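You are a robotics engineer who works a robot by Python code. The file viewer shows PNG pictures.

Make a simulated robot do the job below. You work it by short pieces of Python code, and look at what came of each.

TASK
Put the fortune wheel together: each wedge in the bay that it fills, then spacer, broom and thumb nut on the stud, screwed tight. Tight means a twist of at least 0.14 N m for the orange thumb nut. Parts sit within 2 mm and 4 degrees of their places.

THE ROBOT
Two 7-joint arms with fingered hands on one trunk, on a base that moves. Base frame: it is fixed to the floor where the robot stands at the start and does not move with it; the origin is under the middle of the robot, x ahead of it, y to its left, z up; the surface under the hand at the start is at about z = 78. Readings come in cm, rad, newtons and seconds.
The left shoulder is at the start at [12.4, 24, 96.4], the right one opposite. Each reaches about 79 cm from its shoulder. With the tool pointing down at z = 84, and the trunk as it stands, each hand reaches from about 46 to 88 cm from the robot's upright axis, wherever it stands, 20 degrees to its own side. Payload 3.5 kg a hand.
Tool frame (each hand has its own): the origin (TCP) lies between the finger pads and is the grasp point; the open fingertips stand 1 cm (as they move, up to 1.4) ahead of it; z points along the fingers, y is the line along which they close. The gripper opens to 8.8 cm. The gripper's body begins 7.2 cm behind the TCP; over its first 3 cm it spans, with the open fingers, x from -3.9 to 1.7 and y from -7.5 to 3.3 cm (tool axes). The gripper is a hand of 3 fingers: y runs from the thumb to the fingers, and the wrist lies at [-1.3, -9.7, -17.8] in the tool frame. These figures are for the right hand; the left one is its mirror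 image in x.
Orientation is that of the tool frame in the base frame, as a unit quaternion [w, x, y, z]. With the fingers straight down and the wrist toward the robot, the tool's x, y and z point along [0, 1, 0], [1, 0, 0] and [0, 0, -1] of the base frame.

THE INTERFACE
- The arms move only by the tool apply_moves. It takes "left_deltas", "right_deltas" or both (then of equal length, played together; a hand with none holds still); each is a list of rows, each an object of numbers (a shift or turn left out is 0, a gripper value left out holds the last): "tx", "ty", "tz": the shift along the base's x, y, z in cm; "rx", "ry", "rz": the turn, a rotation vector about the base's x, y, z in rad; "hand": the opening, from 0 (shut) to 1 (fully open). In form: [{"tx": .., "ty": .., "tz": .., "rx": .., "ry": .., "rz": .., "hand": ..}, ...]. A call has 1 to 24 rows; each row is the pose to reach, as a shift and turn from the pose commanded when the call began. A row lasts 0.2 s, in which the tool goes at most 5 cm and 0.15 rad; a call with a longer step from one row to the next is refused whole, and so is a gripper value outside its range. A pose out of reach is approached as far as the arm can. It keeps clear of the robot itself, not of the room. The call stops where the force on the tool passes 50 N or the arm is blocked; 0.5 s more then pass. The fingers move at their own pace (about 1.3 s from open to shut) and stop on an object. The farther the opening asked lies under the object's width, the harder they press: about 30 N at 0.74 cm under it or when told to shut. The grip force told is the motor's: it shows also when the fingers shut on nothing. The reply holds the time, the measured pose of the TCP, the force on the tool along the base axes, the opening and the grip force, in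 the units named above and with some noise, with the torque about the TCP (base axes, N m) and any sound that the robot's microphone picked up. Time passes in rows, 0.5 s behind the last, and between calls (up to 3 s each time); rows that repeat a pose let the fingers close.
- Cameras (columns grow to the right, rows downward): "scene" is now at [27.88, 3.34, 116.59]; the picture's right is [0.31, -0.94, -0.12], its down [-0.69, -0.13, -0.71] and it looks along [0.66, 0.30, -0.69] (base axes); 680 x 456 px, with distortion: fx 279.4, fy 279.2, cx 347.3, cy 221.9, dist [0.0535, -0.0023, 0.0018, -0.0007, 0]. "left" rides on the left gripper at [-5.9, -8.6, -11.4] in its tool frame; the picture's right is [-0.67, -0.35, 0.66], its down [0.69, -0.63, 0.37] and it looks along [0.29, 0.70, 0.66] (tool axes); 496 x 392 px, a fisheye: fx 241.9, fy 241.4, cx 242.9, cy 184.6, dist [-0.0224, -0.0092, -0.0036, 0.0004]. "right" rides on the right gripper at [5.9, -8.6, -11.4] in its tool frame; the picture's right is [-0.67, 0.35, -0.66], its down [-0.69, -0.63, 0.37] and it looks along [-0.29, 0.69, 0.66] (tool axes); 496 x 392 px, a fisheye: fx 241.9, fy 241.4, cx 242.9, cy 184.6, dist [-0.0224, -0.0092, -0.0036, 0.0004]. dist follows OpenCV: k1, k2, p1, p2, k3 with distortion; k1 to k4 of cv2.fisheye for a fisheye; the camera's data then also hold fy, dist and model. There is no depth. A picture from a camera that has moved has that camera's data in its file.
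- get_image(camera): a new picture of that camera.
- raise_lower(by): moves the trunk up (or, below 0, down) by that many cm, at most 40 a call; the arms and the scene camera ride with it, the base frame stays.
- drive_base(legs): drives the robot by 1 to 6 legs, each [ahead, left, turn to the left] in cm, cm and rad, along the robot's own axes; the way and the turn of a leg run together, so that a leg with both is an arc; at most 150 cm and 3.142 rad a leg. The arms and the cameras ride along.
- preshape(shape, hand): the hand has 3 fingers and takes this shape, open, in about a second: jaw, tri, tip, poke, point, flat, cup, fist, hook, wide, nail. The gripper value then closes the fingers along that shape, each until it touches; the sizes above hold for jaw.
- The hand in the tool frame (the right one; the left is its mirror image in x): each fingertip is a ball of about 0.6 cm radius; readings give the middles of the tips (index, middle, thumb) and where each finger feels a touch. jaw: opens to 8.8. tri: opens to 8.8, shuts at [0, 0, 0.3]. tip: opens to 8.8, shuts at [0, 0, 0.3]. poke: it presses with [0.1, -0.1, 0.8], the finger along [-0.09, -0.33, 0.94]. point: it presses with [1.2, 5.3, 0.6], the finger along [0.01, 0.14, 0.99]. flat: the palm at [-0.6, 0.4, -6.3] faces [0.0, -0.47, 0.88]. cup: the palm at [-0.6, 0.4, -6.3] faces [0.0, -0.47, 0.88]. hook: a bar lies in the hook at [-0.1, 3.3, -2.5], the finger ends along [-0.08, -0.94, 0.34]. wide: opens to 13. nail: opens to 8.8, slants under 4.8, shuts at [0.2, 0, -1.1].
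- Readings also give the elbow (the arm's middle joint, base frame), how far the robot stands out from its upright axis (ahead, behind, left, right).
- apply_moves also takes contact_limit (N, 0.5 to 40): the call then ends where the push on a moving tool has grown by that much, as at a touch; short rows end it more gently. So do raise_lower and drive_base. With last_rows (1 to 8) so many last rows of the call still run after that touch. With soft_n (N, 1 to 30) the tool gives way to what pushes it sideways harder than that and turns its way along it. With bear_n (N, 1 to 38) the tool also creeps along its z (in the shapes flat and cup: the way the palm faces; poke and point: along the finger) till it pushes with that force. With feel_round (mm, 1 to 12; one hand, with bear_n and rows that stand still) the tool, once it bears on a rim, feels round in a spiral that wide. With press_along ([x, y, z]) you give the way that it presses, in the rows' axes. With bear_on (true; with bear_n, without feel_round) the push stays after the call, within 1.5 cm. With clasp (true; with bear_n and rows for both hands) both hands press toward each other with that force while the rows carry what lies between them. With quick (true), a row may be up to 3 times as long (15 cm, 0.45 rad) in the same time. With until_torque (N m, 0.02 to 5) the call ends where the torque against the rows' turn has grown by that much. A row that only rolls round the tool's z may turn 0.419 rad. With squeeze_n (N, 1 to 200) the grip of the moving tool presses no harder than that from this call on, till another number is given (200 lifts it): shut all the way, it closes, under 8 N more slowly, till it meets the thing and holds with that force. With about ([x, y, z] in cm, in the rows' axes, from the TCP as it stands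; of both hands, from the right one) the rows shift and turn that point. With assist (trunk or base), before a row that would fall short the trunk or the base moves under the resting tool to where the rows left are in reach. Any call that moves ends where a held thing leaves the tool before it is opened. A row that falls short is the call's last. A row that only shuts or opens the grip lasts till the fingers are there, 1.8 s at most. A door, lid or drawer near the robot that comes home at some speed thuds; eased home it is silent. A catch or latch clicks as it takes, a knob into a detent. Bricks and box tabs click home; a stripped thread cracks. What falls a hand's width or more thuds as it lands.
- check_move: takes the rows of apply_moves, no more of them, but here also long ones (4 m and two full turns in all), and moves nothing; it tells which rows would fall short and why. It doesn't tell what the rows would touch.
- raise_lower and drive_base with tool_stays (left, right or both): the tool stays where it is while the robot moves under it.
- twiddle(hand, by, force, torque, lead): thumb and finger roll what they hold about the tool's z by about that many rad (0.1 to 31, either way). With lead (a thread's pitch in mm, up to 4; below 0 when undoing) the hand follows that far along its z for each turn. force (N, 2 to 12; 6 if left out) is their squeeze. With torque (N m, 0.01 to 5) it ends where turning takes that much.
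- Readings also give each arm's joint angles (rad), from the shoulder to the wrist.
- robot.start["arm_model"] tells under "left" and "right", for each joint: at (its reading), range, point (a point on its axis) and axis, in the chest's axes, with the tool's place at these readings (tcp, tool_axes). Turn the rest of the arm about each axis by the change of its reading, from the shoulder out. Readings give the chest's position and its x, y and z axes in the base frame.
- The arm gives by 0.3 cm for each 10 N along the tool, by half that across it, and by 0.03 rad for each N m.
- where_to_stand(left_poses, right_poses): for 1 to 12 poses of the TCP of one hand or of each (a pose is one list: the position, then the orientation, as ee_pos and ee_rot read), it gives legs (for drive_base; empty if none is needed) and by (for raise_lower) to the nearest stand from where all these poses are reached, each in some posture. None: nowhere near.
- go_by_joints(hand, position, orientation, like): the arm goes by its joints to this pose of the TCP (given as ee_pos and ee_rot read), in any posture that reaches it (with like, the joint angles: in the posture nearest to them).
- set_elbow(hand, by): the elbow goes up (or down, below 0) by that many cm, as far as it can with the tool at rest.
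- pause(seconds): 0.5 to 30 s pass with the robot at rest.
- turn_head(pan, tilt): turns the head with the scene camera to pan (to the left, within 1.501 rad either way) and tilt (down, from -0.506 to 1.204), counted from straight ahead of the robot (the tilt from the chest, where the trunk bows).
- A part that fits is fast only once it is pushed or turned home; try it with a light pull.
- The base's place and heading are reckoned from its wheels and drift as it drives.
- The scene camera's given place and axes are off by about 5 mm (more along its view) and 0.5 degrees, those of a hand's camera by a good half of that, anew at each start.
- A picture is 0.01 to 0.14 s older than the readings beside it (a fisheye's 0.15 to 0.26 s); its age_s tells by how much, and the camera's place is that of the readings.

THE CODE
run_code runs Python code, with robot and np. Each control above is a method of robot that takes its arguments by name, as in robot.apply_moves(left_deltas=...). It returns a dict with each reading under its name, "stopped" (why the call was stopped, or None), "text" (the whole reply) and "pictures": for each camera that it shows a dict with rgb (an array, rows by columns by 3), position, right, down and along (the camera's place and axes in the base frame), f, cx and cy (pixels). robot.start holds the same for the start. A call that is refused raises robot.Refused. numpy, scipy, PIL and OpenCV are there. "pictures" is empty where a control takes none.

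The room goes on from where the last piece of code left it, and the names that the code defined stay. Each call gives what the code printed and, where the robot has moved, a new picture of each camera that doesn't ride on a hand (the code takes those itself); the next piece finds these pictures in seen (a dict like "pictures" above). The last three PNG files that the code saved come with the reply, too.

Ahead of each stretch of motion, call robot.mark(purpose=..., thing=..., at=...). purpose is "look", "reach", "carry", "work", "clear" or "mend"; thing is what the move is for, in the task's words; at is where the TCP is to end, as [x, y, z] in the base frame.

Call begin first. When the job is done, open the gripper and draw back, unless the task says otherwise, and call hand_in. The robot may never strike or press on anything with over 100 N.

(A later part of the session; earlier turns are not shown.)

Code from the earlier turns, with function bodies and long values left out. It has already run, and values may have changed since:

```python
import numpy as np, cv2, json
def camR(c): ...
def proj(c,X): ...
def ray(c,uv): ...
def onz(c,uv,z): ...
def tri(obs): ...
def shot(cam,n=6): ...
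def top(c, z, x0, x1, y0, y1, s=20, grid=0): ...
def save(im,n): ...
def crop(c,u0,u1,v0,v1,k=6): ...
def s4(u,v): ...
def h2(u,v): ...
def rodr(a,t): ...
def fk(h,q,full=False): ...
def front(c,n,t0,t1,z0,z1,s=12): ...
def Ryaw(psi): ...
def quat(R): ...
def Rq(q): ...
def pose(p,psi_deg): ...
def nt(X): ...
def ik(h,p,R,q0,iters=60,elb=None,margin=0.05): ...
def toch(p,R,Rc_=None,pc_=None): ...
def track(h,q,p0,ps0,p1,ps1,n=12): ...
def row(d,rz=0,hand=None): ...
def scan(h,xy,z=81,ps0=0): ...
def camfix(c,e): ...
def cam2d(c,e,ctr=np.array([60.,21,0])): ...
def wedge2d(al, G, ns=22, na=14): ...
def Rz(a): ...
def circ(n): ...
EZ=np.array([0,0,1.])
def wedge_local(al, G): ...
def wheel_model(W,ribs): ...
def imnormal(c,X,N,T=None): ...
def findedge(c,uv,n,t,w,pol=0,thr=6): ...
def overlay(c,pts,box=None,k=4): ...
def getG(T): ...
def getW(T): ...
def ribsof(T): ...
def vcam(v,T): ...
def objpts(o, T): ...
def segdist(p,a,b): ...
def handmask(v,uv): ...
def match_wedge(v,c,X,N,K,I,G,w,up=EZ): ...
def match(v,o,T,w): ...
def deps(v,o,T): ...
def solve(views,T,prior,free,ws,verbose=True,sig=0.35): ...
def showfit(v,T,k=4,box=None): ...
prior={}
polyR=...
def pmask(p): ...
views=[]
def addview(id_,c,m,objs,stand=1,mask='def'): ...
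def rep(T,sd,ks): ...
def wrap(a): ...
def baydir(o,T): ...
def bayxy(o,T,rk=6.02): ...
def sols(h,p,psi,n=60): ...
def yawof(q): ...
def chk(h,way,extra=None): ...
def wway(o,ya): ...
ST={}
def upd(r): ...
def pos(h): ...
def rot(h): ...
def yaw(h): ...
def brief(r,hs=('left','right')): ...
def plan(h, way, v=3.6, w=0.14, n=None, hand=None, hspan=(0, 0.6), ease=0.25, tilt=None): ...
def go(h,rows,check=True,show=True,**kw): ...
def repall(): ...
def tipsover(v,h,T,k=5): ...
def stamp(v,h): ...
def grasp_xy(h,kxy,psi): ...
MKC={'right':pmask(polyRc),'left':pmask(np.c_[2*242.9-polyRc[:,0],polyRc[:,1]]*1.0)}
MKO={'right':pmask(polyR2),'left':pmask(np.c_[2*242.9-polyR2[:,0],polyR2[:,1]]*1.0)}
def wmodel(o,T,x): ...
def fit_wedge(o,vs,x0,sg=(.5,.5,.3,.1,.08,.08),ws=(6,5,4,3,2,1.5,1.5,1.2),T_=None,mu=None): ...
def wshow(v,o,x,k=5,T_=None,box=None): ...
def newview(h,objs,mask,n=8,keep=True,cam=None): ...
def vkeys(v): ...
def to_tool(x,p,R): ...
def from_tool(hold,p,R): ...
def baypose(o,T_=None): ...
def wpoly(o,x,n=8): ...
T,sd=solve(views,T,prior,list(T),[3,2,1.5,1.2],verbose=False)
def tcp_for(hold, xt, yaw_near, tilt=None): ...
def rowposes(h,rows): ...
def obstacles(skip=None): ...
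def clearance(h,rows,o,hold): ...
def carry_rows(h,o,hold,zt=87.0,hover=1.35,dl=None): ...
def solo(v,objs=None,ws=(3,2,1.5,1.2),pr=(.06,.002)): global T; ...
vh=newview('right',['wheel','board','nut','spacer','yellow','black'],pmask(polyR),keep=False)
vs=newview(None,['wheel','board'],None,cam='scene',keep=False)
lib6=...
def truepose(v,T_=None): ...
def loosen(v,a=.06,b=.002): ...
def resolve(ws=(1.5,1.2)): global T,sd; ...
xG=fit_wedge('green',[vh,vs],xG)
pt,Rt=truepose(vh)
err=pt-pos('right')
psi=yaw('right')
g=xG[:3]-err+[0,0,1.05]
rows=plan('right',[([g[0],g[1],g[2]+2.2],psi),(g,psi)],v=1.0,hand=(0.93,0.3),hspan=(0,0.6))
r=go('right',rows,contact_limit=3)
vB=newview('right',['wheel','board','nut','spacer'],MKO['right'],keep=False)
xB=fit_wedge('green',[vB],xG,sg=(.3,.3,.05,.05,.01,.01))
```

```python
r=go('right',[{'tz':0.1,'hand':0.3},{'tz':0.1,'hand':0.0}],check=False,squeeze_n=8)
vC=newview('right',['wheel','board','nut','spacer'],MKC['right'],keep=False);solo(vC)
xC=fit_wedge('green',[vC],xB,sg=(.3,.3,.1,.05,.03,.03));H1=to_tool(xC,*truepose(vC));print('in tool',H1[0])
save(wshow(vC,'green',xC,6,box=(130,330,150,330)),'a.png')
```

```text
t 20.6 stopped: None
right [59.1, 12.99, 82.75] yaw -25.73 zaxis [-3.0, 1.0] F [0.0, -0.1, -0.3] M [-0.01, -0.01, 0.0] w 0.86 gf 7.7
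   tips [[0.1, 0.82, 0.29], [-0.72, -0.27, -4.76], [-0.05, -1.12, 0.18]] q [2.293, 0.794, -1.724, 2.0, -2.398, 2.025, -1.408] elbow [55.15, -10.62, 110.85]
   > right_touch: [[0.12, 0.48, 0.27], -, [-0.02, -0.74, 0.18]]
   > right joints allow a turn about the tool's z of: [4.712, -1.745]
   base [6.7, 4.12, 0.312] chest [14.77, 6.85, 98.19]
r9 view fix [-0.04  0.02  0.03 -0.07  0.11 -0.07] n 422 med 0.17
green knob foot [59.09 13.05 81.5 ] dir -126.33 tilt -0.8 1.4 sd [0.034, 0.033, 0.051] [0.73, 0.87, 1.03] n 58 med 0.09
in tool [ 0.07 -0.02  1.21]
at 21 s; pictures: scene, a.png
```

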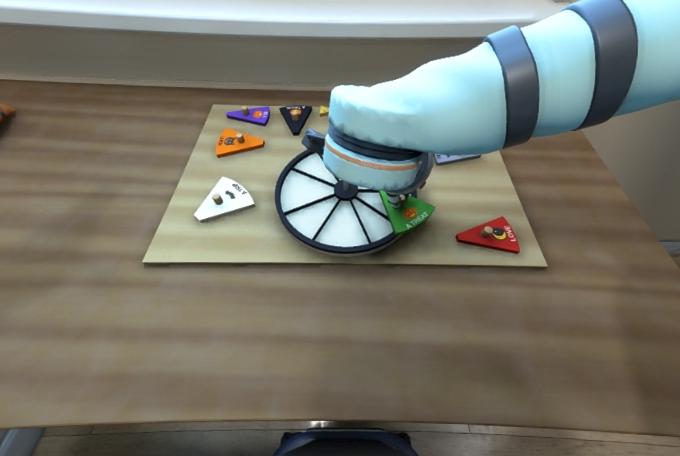

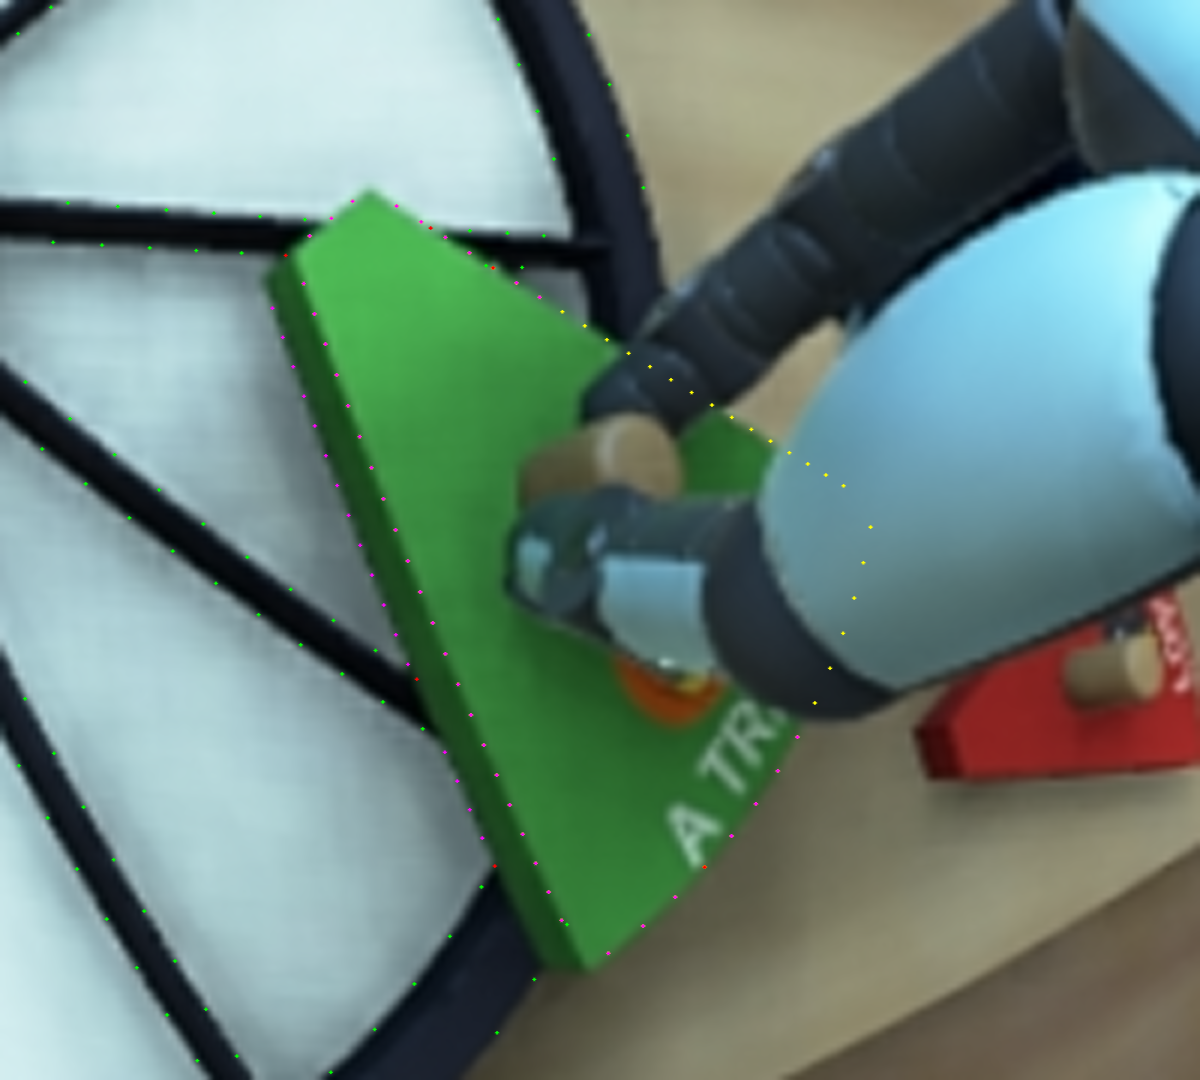

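```python
r=go('right',[{'tz':0.3},{'tz':0.8},{'tz':1.2}],check=False)
vD=newview('right',['wheel','board','nut','spacer'],MKC['right'],keep=False);solo(vD)
xD=fit_wedge('green',[vD],from_tool(H1,*truepose(vD)),sg=(.3,.3,.3,.05,.05,.05));H2=to_tool(xD,*truepose(vD));print('in tool',H2[0])
save(np.hstack([crop(vC['c'],150,310,160,330,5),crop(vD['c'],150,310,160,330,5)]),'a.png')
```

```text
t 21.5 stopped: None
right [59.04, 12.96, 83.9] yaw -25.73 zaxis [-3.0, 1.0] F [-0.3, -1.0, -0.6] M [-0.01, 0.01, 0.01] w 0.86 gf 8.3
   tips [[0.1, 0.82, 0.29], [-0.69, -0.28, -4.97], [-0.05, -1.12, 0.18]] q [2.32, 0.806, -1.717, 2.002, -2.377, 2.033, -1.429] elbow [55.15, -10.58, 111.82]
   > right_touch: [[0.1, 0.5, 0.29], -, [-0.08, -0.77, 0.17]]
   > right joints allow a turn about the tool's z of: [4.712, -1.745]
   base [6.7, 4.12, 0.312] chest [14.77, 6.85, 98.19]
r10 view fix [-0.17  0.16  0.23 -0.1  -0.03 -0.21] n 430 med 0.23
green knob foot [59.   12.97 82.52] dir -126.00 tilt 0.2 1.1 sd [0.046, 0.059, 0.064] [1.12, 1.01, 1.74] n 52 med 0.09
in tool [ 0.07 -0.02  1.05]
at 22 s; pictures: scene, a.png
```

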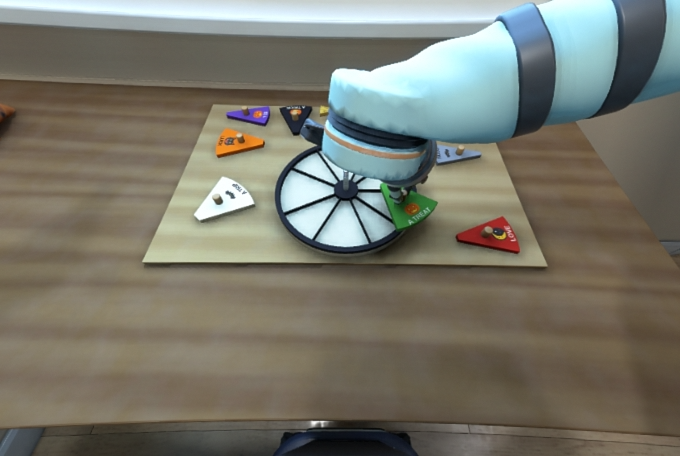

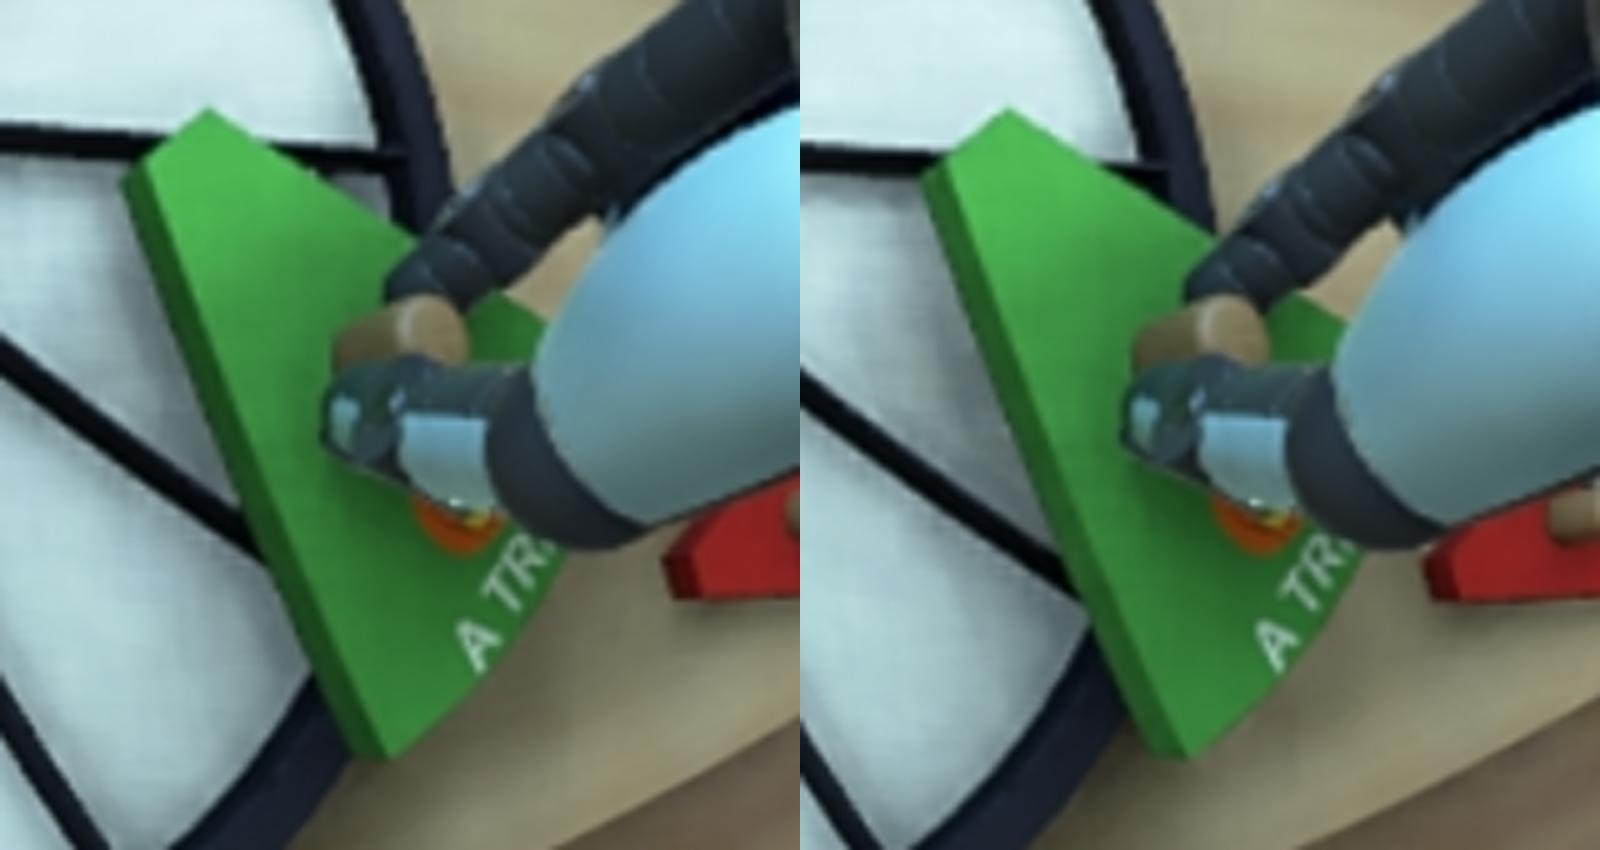

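```python
vs=newview(None,['wheel','board'],None,cam='scene',keep=False);solo(vs)
HOLD=(0.5*(H1[0]+H2[0]),H1[1])
xt=baypose('green');xt[2]+=1.25;p0=pos('right');y0=yaw('right')
p1,y1=tcp_for(HOLD,xt,y0-39)
rows=plan('right',[((p0+p1)/2+[-0.5,-0.3,0.5],(y0+y1)/2),(p1,y1)],v=2.0,w=0.12,n=10)
print(p1,y1,clearance('right',rows,'green',HOLD))
robot.mark(purpose="carry",thing="green wedge",at=[p1[0],p1[1],p1[2]-1.25])
r=go('right',rows)
vh=newview('right',['wheel','board'],MKC['right'],keep=False);solo(vh)
vs=newview(None,['wheel','board'],None,cam='scene',keep=False);solo(vs)
xH=fit_wedge('green',[vh],from_tool(HOLD,*truepose(vh)),sg=(.2,.2,.1,.03,.02,.02),ws=(3,2,1.5,1.2));print('in tool',to_tool(xH,*truepose(vh))[0])
print('bay',baypose('green')[:3],np.degrees(baypose('green')[3]))
save(wshow(vh,'green',xH,4),'a.png');save(wshow(vs,'green',xH,6,box=(260,430,130,270)),'b.png')
```

```text
s11 view fix [ 0.01  0.01 -0.01 -0.04  0.07 -0.02] n 371 med 0.11
[54.04 20.18 83.1 ] -64.82599988926457 [(1.6, 'stud'), (7.3, 'red'), (np.float64(10.6), 'spacer')]
t 23.8 stopped: None
right [54.04, 20.08, 83.06] yaw -64.82 zaxis [6.0, 1.0] F [0.7, 0.1, -0.8] M [0.0, -0.02, -0.02] w 0.86 gf 8.0
   tips [[0.1, 0.82, 0.29], [-0.69, -0.28, -4.97], [-0.05, -1.12, 0.18]] q [2.32, 0.408, -1.674, 1.529, -2.215, 2.412, -1.114] elbow [52.23, 0.56, 109.37]
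   > right_touch: [[0.05, 0.5, 0.27], -, [-0.02, -0.68, 0.19]]
   > right joints allow a turn about the tool's z of: [3.84, -2.618]
   base [6.7, 4.12, 0.312] chest [14.74, 7.04, 97.99]
r12 view fix [ 0.11 -0.    0.12  0.29 -0.21 -0.61] n 329 med 0.17
s13 view fix [ 0.01  0.02 -0.02 -0.04  0.09 -0.03] n 333 med 0.09
green knob foot [54.19 19.99 81.98] dir -164.83 tilt 0.7 0.9 sd [0.042, 0.043, 0.057] [0.65, 0.78, 0.96] n 59 med 0.10
in tool [ 0.17 -0.    1.08]
bay [54.1  20.23 80.72] -165.39976508230467
at 24 s; pictures: scene, a.png, b.png
```

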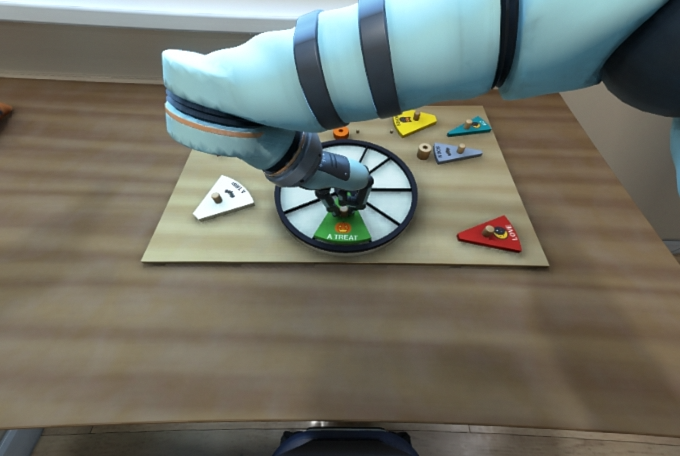

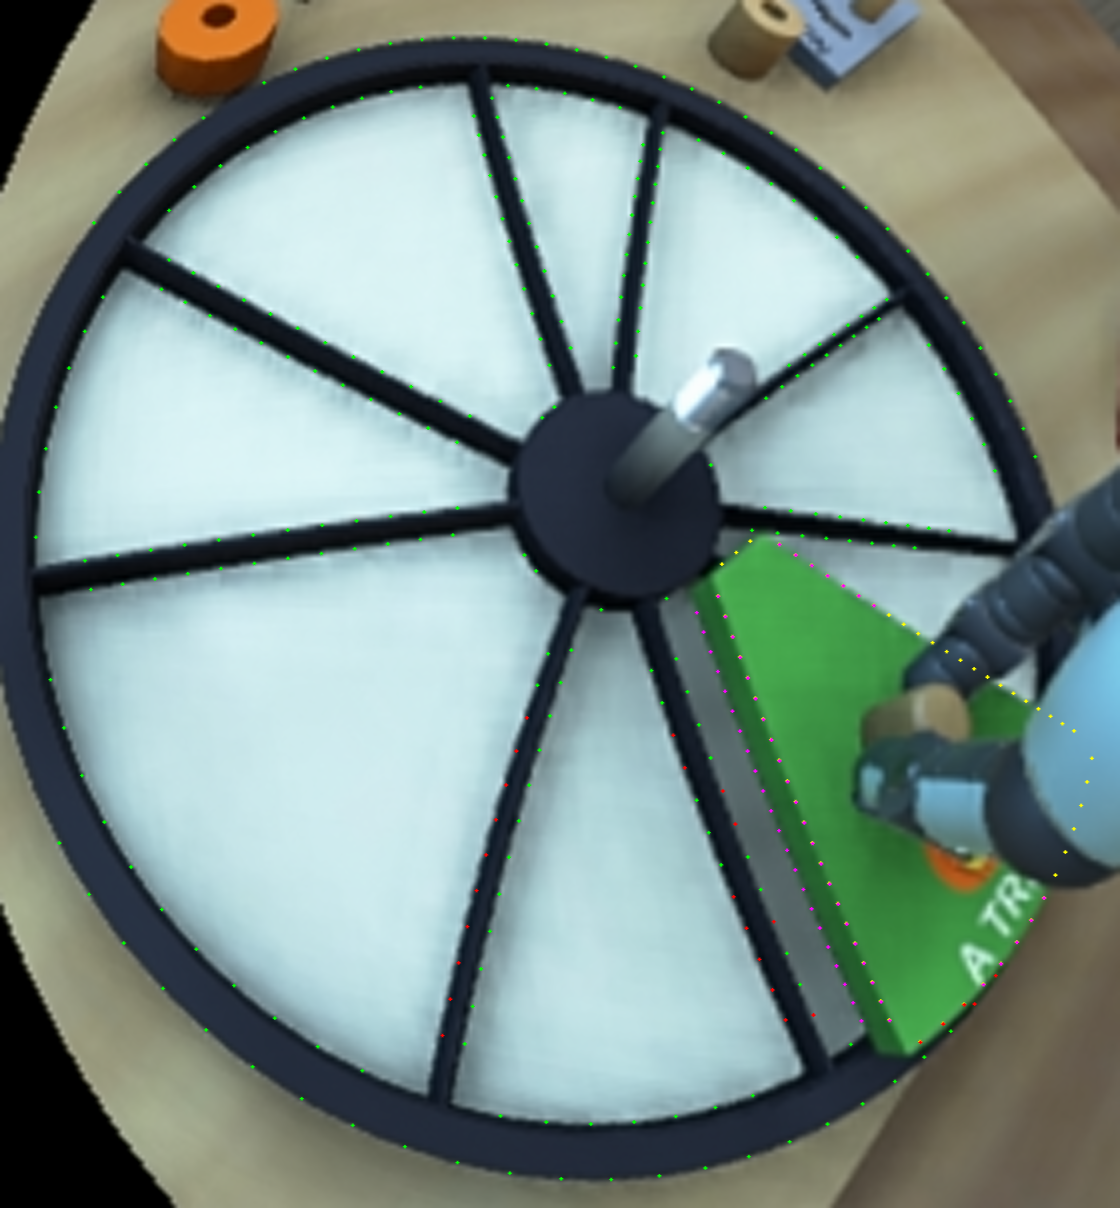

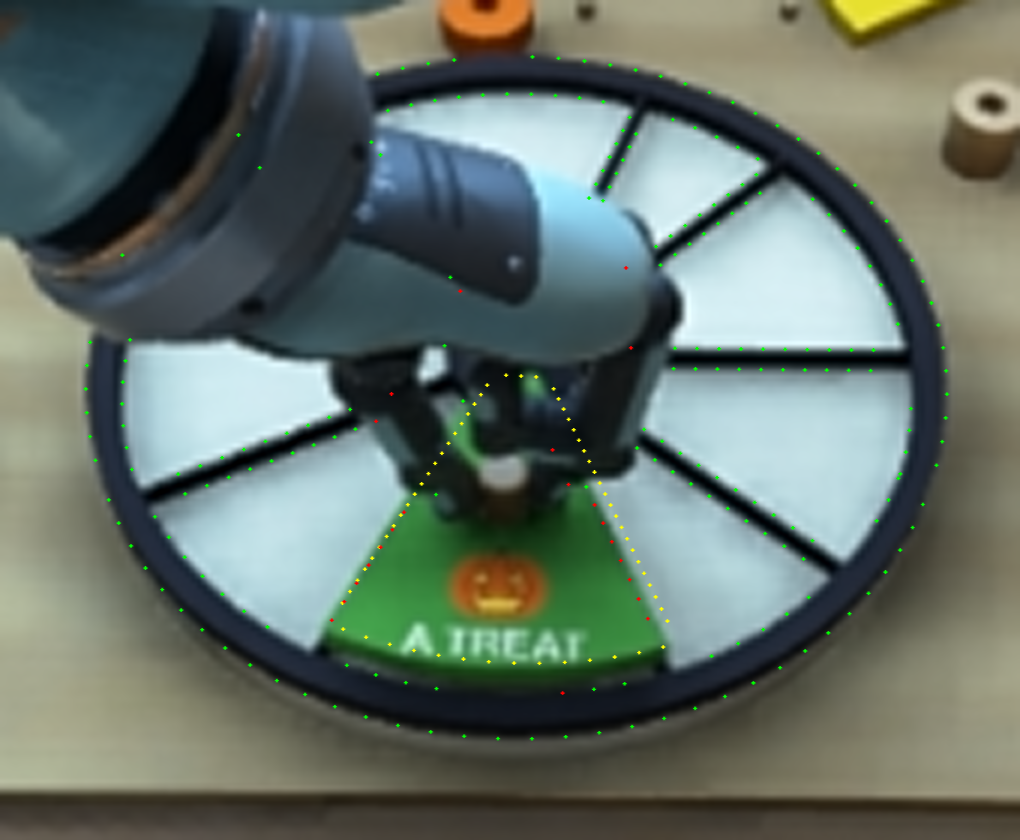

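```python
lib7=r'''
def armmask(c,hs=('left','right'),grow=0.0):
    m=np.zeros(c['rgb'].shape[:2],np.uint8)
    for h in hs:
        p,R=pos(h),rot(h);sx=1 if h=='right' else -1;tp=np.array(ST[h+'_fingertips']);S=[]
        def chain(pts):
            for (a,ra),(b,rb) in zip(pts[:-1],pts[1:]):
                for s in np.linspace(0,1,8): S.append((np.array(a)*(1-s)+np.array(b)*s,ra*(1-s)+rb*s))
        W=lambda x,y,z:p+R@np.array([x*sx,y,z])
        chain([(p+R@tp[0],0.75),(W(0.2,tp[0][1]*0.6+2.2,-2.2),1.1),(W(0.3,3.2,-6.2),1.4)])
        chain([(p+R@tp[1],0.9),(W(-1.0,2.4,-3.5),1.1),(W(-1.2,3.0,-6.5),1.4)])
        chain([(p+R@tp[2],0.75),(W(0,tp[2][1]*0.7-1.9,-1.8),1.1),(W(0,-3.3,-5),1.6),(W(0,-2.8,-8),2.2)])
        chain([(W(-0.5,1.8,-7),2.3),(W(-1,-4,-11),3.6),(W(-1.3,-9.7,-17.8),4.6),(np.array(ST[h+'_elbow']),5.2)])
        chain([(W(5.9,-8.6,-11.4),2.4),(W(2,-8,-13),2)])
        for X,r in S:
            d=X-c['position']
            if d@c['along']<3: continue
            uv=proj(c,X);dn=d/np.linalg.norm(d);a=np.cross(dn,EZ);a/=np.linalg.norm(a);b=np.cross(dn,a);cc=circ(12)
            P=proj(c,X+(r+grow)*(cc[:,:1]*a+cc[:,1:2]*b))
            if np.abs(P).max()<3000: cv2.fillPoly(m,[P.astype(np.int32)],1)
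    return m
def sceneview(n=8):
    v=newview(None,['wheel','board'],None,n=n,cam='scene',keep=False);v['mask']=armmask(vcam(v,T));solo(v);return v
def nofix(v):
    w=dict(v);w['id']='none';w.pop('res',None);return w
def offs(o,x):
    b=baypose(o);d=x[:3]-b[:3];u=np.array([np.cos(b[3]),np.sin(b[3]),0]);print('  vs bay: radial %.2f tangential %.2f height %.2f angle %.2f'%(d@u,d@np.cross(EZ,u),d[2],np.degrees(wrap(x[3]-b[3]))))
'''
exec(lib7)
vs['mask']=armmask(vcam(vs,T));solo(vs)
solo(vh,pr=(.3,.02));print('true hand at picture',truepose(vh)[0],'reading',pos('right'))
xa=fit_wedge('green',[vh],from_tool(HOLD,*truepose(vh)),sg=(.2,.2,.1,.03,.02,.02),ws=(3,2,1.5,1.2));offs('green',xa)
vn=nofix(vh);xr=from_tool(HOLD,pos('right'),rot('right'))
xb=fit_wedge('green',[vn],xr,sg=(.2,.2,.1,.03,.02,.02),ws=(3,2,1.5,1.2));offs('green',xb);print(to_tool(xb,pos('right'),rot('right'))[0])
xc=fit_wedge('green',[vs],xb,sg=(.2,.2,.05,.03,.01,.01),ws=(2,1.5,1.2));offs('green',xc)
xd=fit_wedge('green',[vn,vs],xb,sg=(.2,.2,.1,.03,.02,.02),ws=(2,1.5,1.2));offs('green',xd);print(to_tool(xd,pos('right'),rot('right'))[0])
im=vs['c']['rgb'].copy();im[vs['mask']>0]*=np.array([1,.7,.7]);save(crop(dict(rgb=im),100,680,0,280,2),'c.png')
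save(wshow(vh,'green',xa,4),'a.png');save(wshow(vs,'green',xd,9,box=(290,400,180,265)),'b.png')
```

```text
s13 view fix [ 0.01  0.01 -0.02 -0.04  0.09 -0.02] n 195 med 0.10
r12 view fix [ 0.18  0.    0.15  0.43 -0.61 -0.75] n 329 med 0.15
true hand at picture [54.04 19.87 83.05] reading [54.04 20.08 83.06]
green knob foot [54.2  19.96 81.97] dir -164.64 tilt 0.9 0.8 sd [0.042, 0.043, 0.057] [0.65, 0.78, 0.96] n 59 med 0.10
  vs bay: radial -0.03 tangential 0.29 height 1.25 angle 0.76
green knob foot [54.2  20.16 81.98] dir -165.22 tilt 0.7 0.7 sd [0.042, 0.043, 0.057] [0.65, 0.78, 0.96] n 59 med 0.10
  vs bay: radial -0.07 tangential 0.10 height 1.27 angle 0.18
[ 0.17 -0.    1.08]
green knob foot [54.04 20.15 81.98] dir -164.89 tilt 0.7 0.7 sd [0.071, 0.048, 0.049] [0.99, 0.57, 0.57] n 31 med 0.11
  vs bay: radial 0.08 tangential 0.06 height 1.26 angle 0.51
green knob foot [54.16 20.17 81.99] dir -164.99 tilt 1.1 0.2 sd [0.038, 0.032, 0.045] [0.59, 0.65, 0.87] n 85 med 0.19
  vs bay: radial -0.05 tangential 0.07 height 1.27 angle 0.41
[ 0.14 -0.03  1.07]
at 24 s; pictures: c.png, a.png, b.png
```

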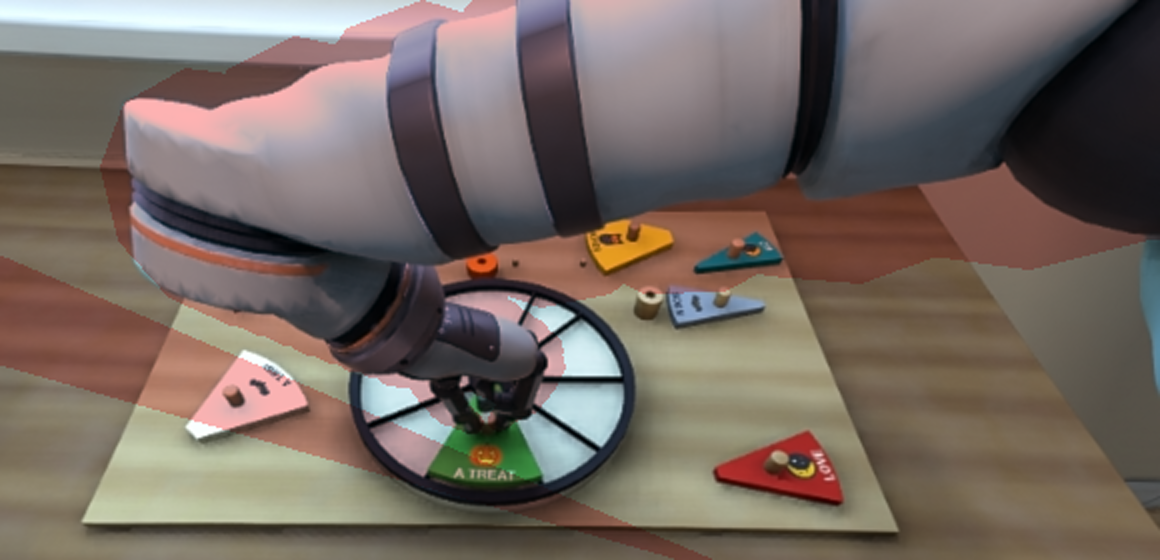

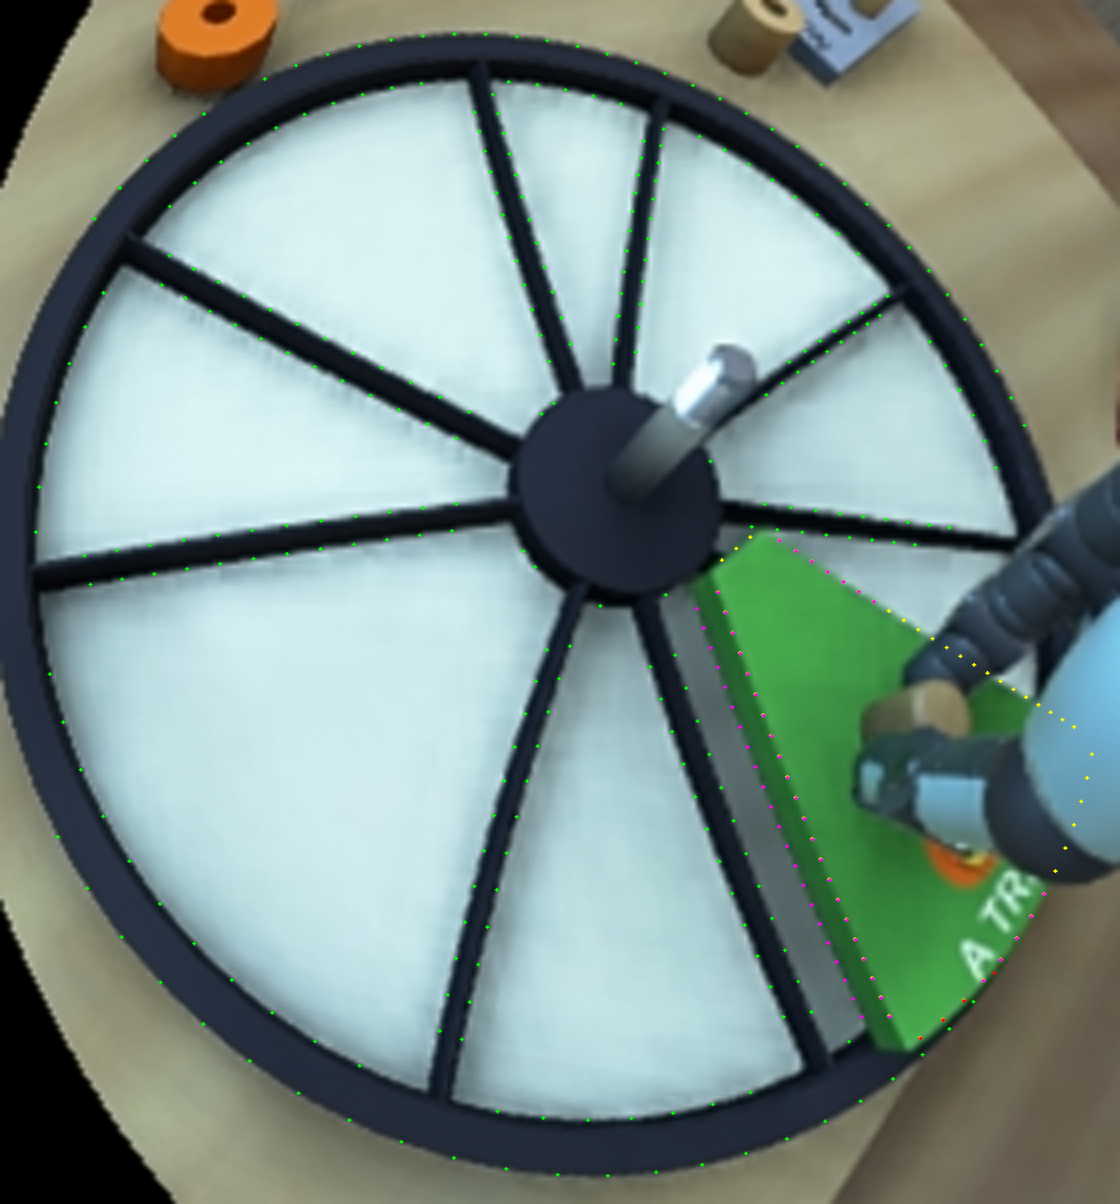

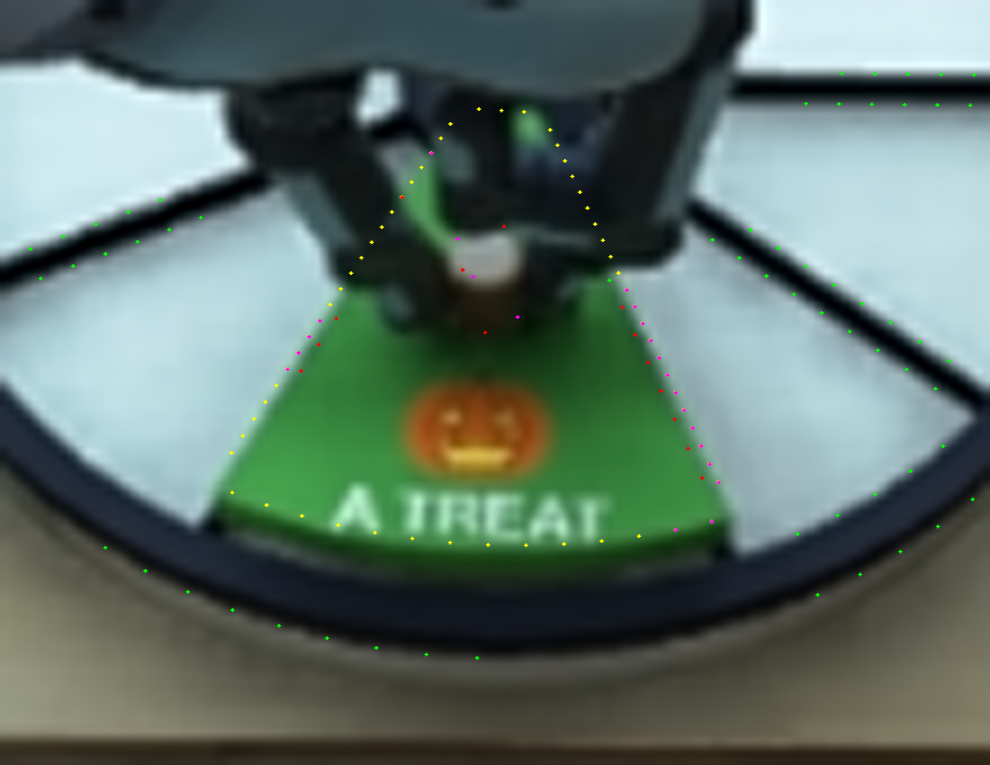

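```python
lib8=r'''
_src=lib7.replace("if d@c['along']<3: continue","if d@c['along']<3 or d@c['along']/np.linalg.norm(d)<0.45: continue").replace("if np.abs(P).max()<3000:","if np.abs(P).max()<1200 and (((X+(r+grow)*(cc[:,:1]*a+cc[:,1:2]*b))-c['position'])@c['along']/np.linalg.norm(d)).min()>0.35:")
exec(_src)
def insert_rows(o,x,h,over=0.2,rad=0.0):
    b=baypose(o);u=np.array([np.cos(b[3]),np.sin(b[3])]);d=b[:3]-x[:3];d[:2]+=rad*u;da=wrap(b[3]-x[3])
    zs=np.arange(0.2,-d[2]+over,0.22);zs=np.r_[zs,-d[2]+over]
    rows=[]
    for i,z in enumerate(zs):
        f=min(1,(i+1)/2);rows.append({'tx':float(d[0]*f),'ty':float(d[1]*f),'tz':float(-z if i else -0.1),'rz':float(da*f)})
    return rows
'''
exec(lib8)
xm=xd.copy();xm[:2]=0.6*xd[:2]+0.4*xc[:2]
z0=pos('right')[2]
rows=insert_rows('green',xm,'right');print(rows[-1],len(rows))
r=go('right',rows,contact_limit=3)
print('went down',z0-pos('right')[2])
vh=newview('right',['wheel','board'],MKC['right'],keep=False);solo(vh,pr=(.2,.01))
vs=sceneview()
Hd=to_tool(xd,np.array([54.04,20.08,83.06]),Ryaw(np.radians(-64.82)))
xe=fit_wedge('green',[vh,vs],from_tool(Hd,*truepose(vh)),sg=(.2,.2,.2,.03,.05,.05),ws=(3,2,1.5,1.2));offs('green',xe)
save(wshow(vh,'green',xe,6,box=(130,330,150,330)),'a.png');save(crop(vs['c'],290,400,180,265,9),'b.png')
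```

```text
{'tx': -0.012542732597331963, 'ty': 0.0674799113878457, 'tz': -1.4712999299546083, 'rz': -0.0071756812748331456} 7
t 25.5 stopped: stopped in row 6 (right hand): the force on the tool changed by as much as was asked; the commanded pose now lies on the row's line, as far along as the tool got
right [54.16, 20.14, 82.27] yaw -65.29 zaxis [4.0, 1.0] F [-0.7, 0.1, -1.3] M [-0.02, -0.02, 0.0] w 0.85 gf 7.9
   tips [[0.02, 0.93, 0.28], [-0.69, -0.28, -4.97], [-0.05, -1.12, 0.18]] q [2.302, 0.398, -1.677, 1.524, -2.217, 2.402, -1.093] elbow [52.29, 0.67, 108.75]
   > right_touch: [[0.09, 0.5, 0.33], -, [0.02, -0.71, 0.15]]
   > right joints allow a turn about the tool's z of: [3.84, -2.618]
   > stopped in row 6 (right hand): the force on the tool changed by as much as was asked; the commanded pose now lies on the row's line, as far along as the tool got
   base [6.7, 4.12, 0.312] chest [14.74, 7.04, 97.99]
went down 0.7900000000000063
r14 view fix [ 0.05  0.05 -0.03  0.02 -0.1   0.19] n 328 med 0.18
s15 view fix [ 0.01  0.01 -0.02 -0.04  0.07 -0.02] n 231 med 0.09
green knob foot [54.09 20.27 81.21] dir -165.47 tilt 1.8 -0.4 sd [0.029, 0.028, 0.039] [0.52, 0.81, 0.76] n 95 med 0.28
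  vs bay: radial 0.00 tangential -0.04 height 0.49 angle -0.07
at 26 s; pictures: scene, a.png, b.png
```

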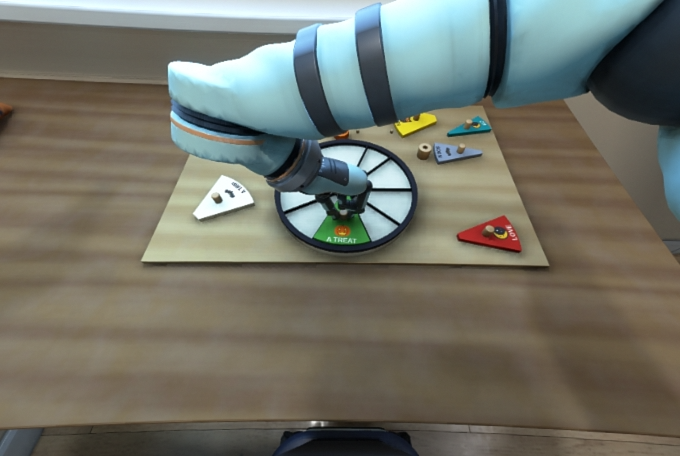

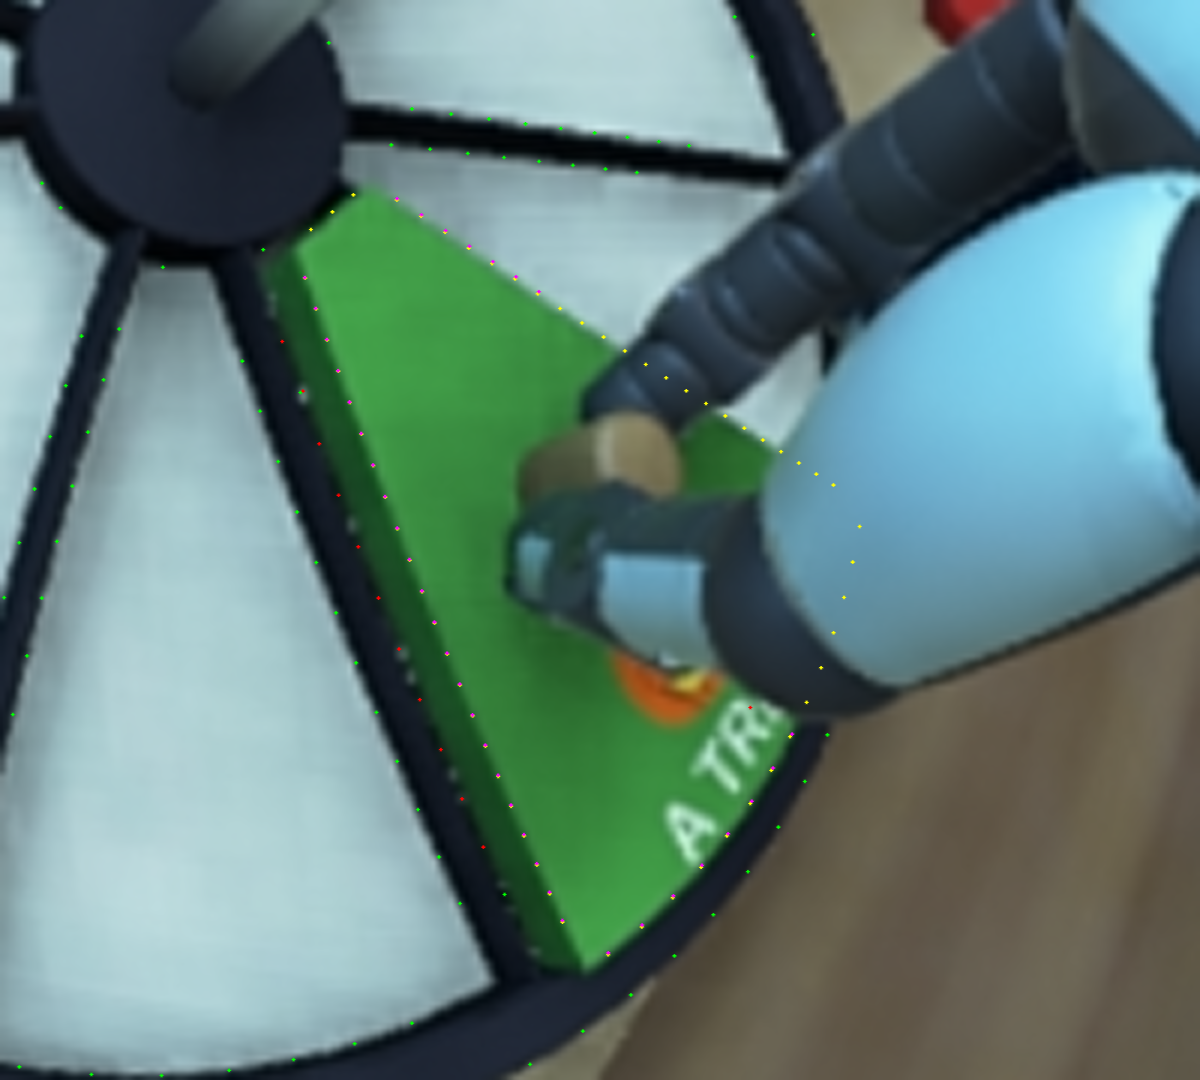

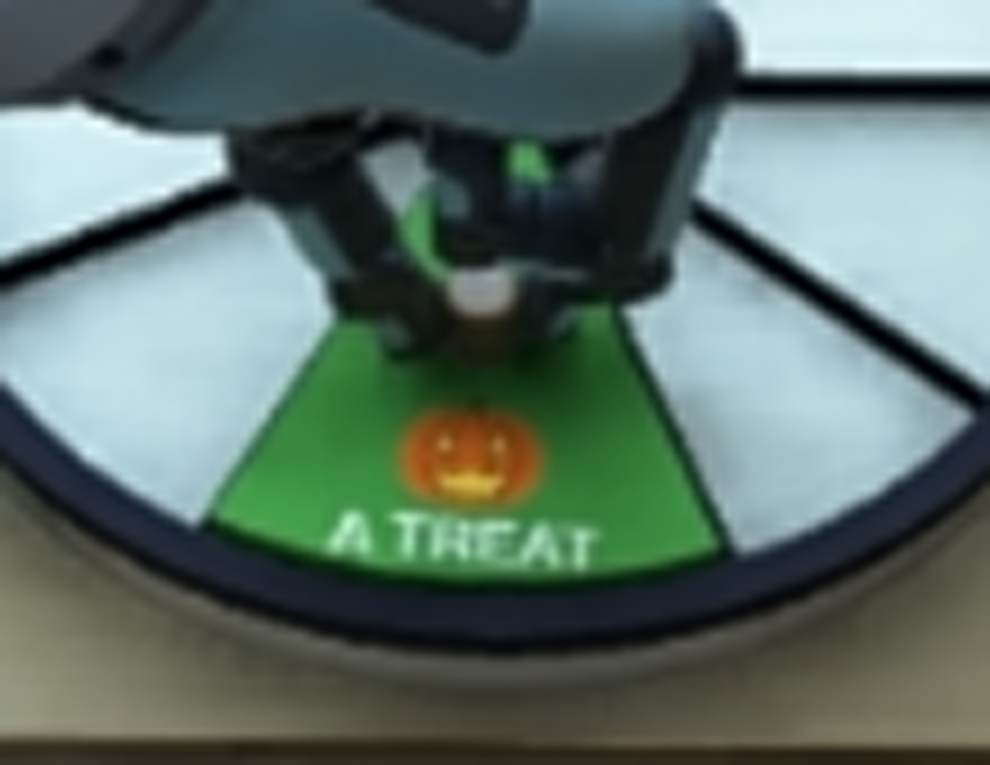

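```python
b=baypose('green');u=np.array([np.cos(b[3]),np.sin(b[3])]);tg=np.array([-u[1],u[0]]);d=0.08*tg
rows=[{'tx':d[0],'ty':d[1],'tz':z} for z in (0.0,-0.05,-0.2,-0.35,-0.5,-0.65,-0.75)]
z0=pos('right')[2]
r=go('right',rows,contact_limit=3)
print('went down',z0-pos('right')[2])
vh=newview('right',['wheel','board'],MKC['right'],keep=False);solo(vh,pr=(.2,.01))
vs=sceneview()
vh['toponly']=vs['toponly']=True
xe=fit_wedge('green',[vh,vs],from_tool(Hd,*truepose(vh)),sg=(.2,.2,.2,.03,.05,.05),ws=(3,2,1.5,1.2));offs('green',xe)
save(wshow(vh,'green',xe,6,box=(130,330,150,330)),'a.png');save(crop(vs['c'],290,400,180,265,9),'b.png')
```

```text
t 27.4 stopped: stopped in row 7 (right hand): the force on the tool changed by as much as was asked; the commanded pose now lies on the row's line, as far along as the tool got
right [54.04, 20.16, 81.82] yaw -65.29 zaxis [4.0, 1.0] F [-0.4, 1.0, -0.4] M [0.02, -0.01, -0.01] w 0.93 gf 8.0
   tips [[0.02, 0.78, 0.24], [-0.7, -0.27, -4.95], [-0.05, -1.12, 0.18]] q [2.293, 0.394, -1.679, 1.525, -2.218, 2.395, -1.086] elbow [52.32, 0.65, 107.97]
   > right_touch: [[0.12, 0.46, 0.33], -, [-0.09, -0.73, 0.18]]
   > right joints allow a turn about the tool's z of: [3.84, -2.618]
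   > stopped in row 7 (right hand): the force on the tool changed by as much as was asked; the commanded pose now lies on the row's line, as far along as the tool got
   base [6.7, 4.12, 0.312] chest [14.73, 7.04, 97.98]
went down 0.45000000000000284
r16 view fix [-0.04  0.02  0.14 -0.25 -0.13 -0.03] n 315 med 0.17
s17 view fix [ 0.01  0.02 -0.02 -0.04  0.07 -0.03] n 231 med 0.09
green knob foot [54.09 20.28 80.75] dir -166.29 tilt 0.8 0.6 sd [0.023, 0.03, 0.037] [0.53, 0.69, 0.76] n 84 med 0.12
  vs bay: radial -0.01 tangential -0.05 height 0.03 angle -0.89
at 27 s; pictures: scene, a.png, b.png
```

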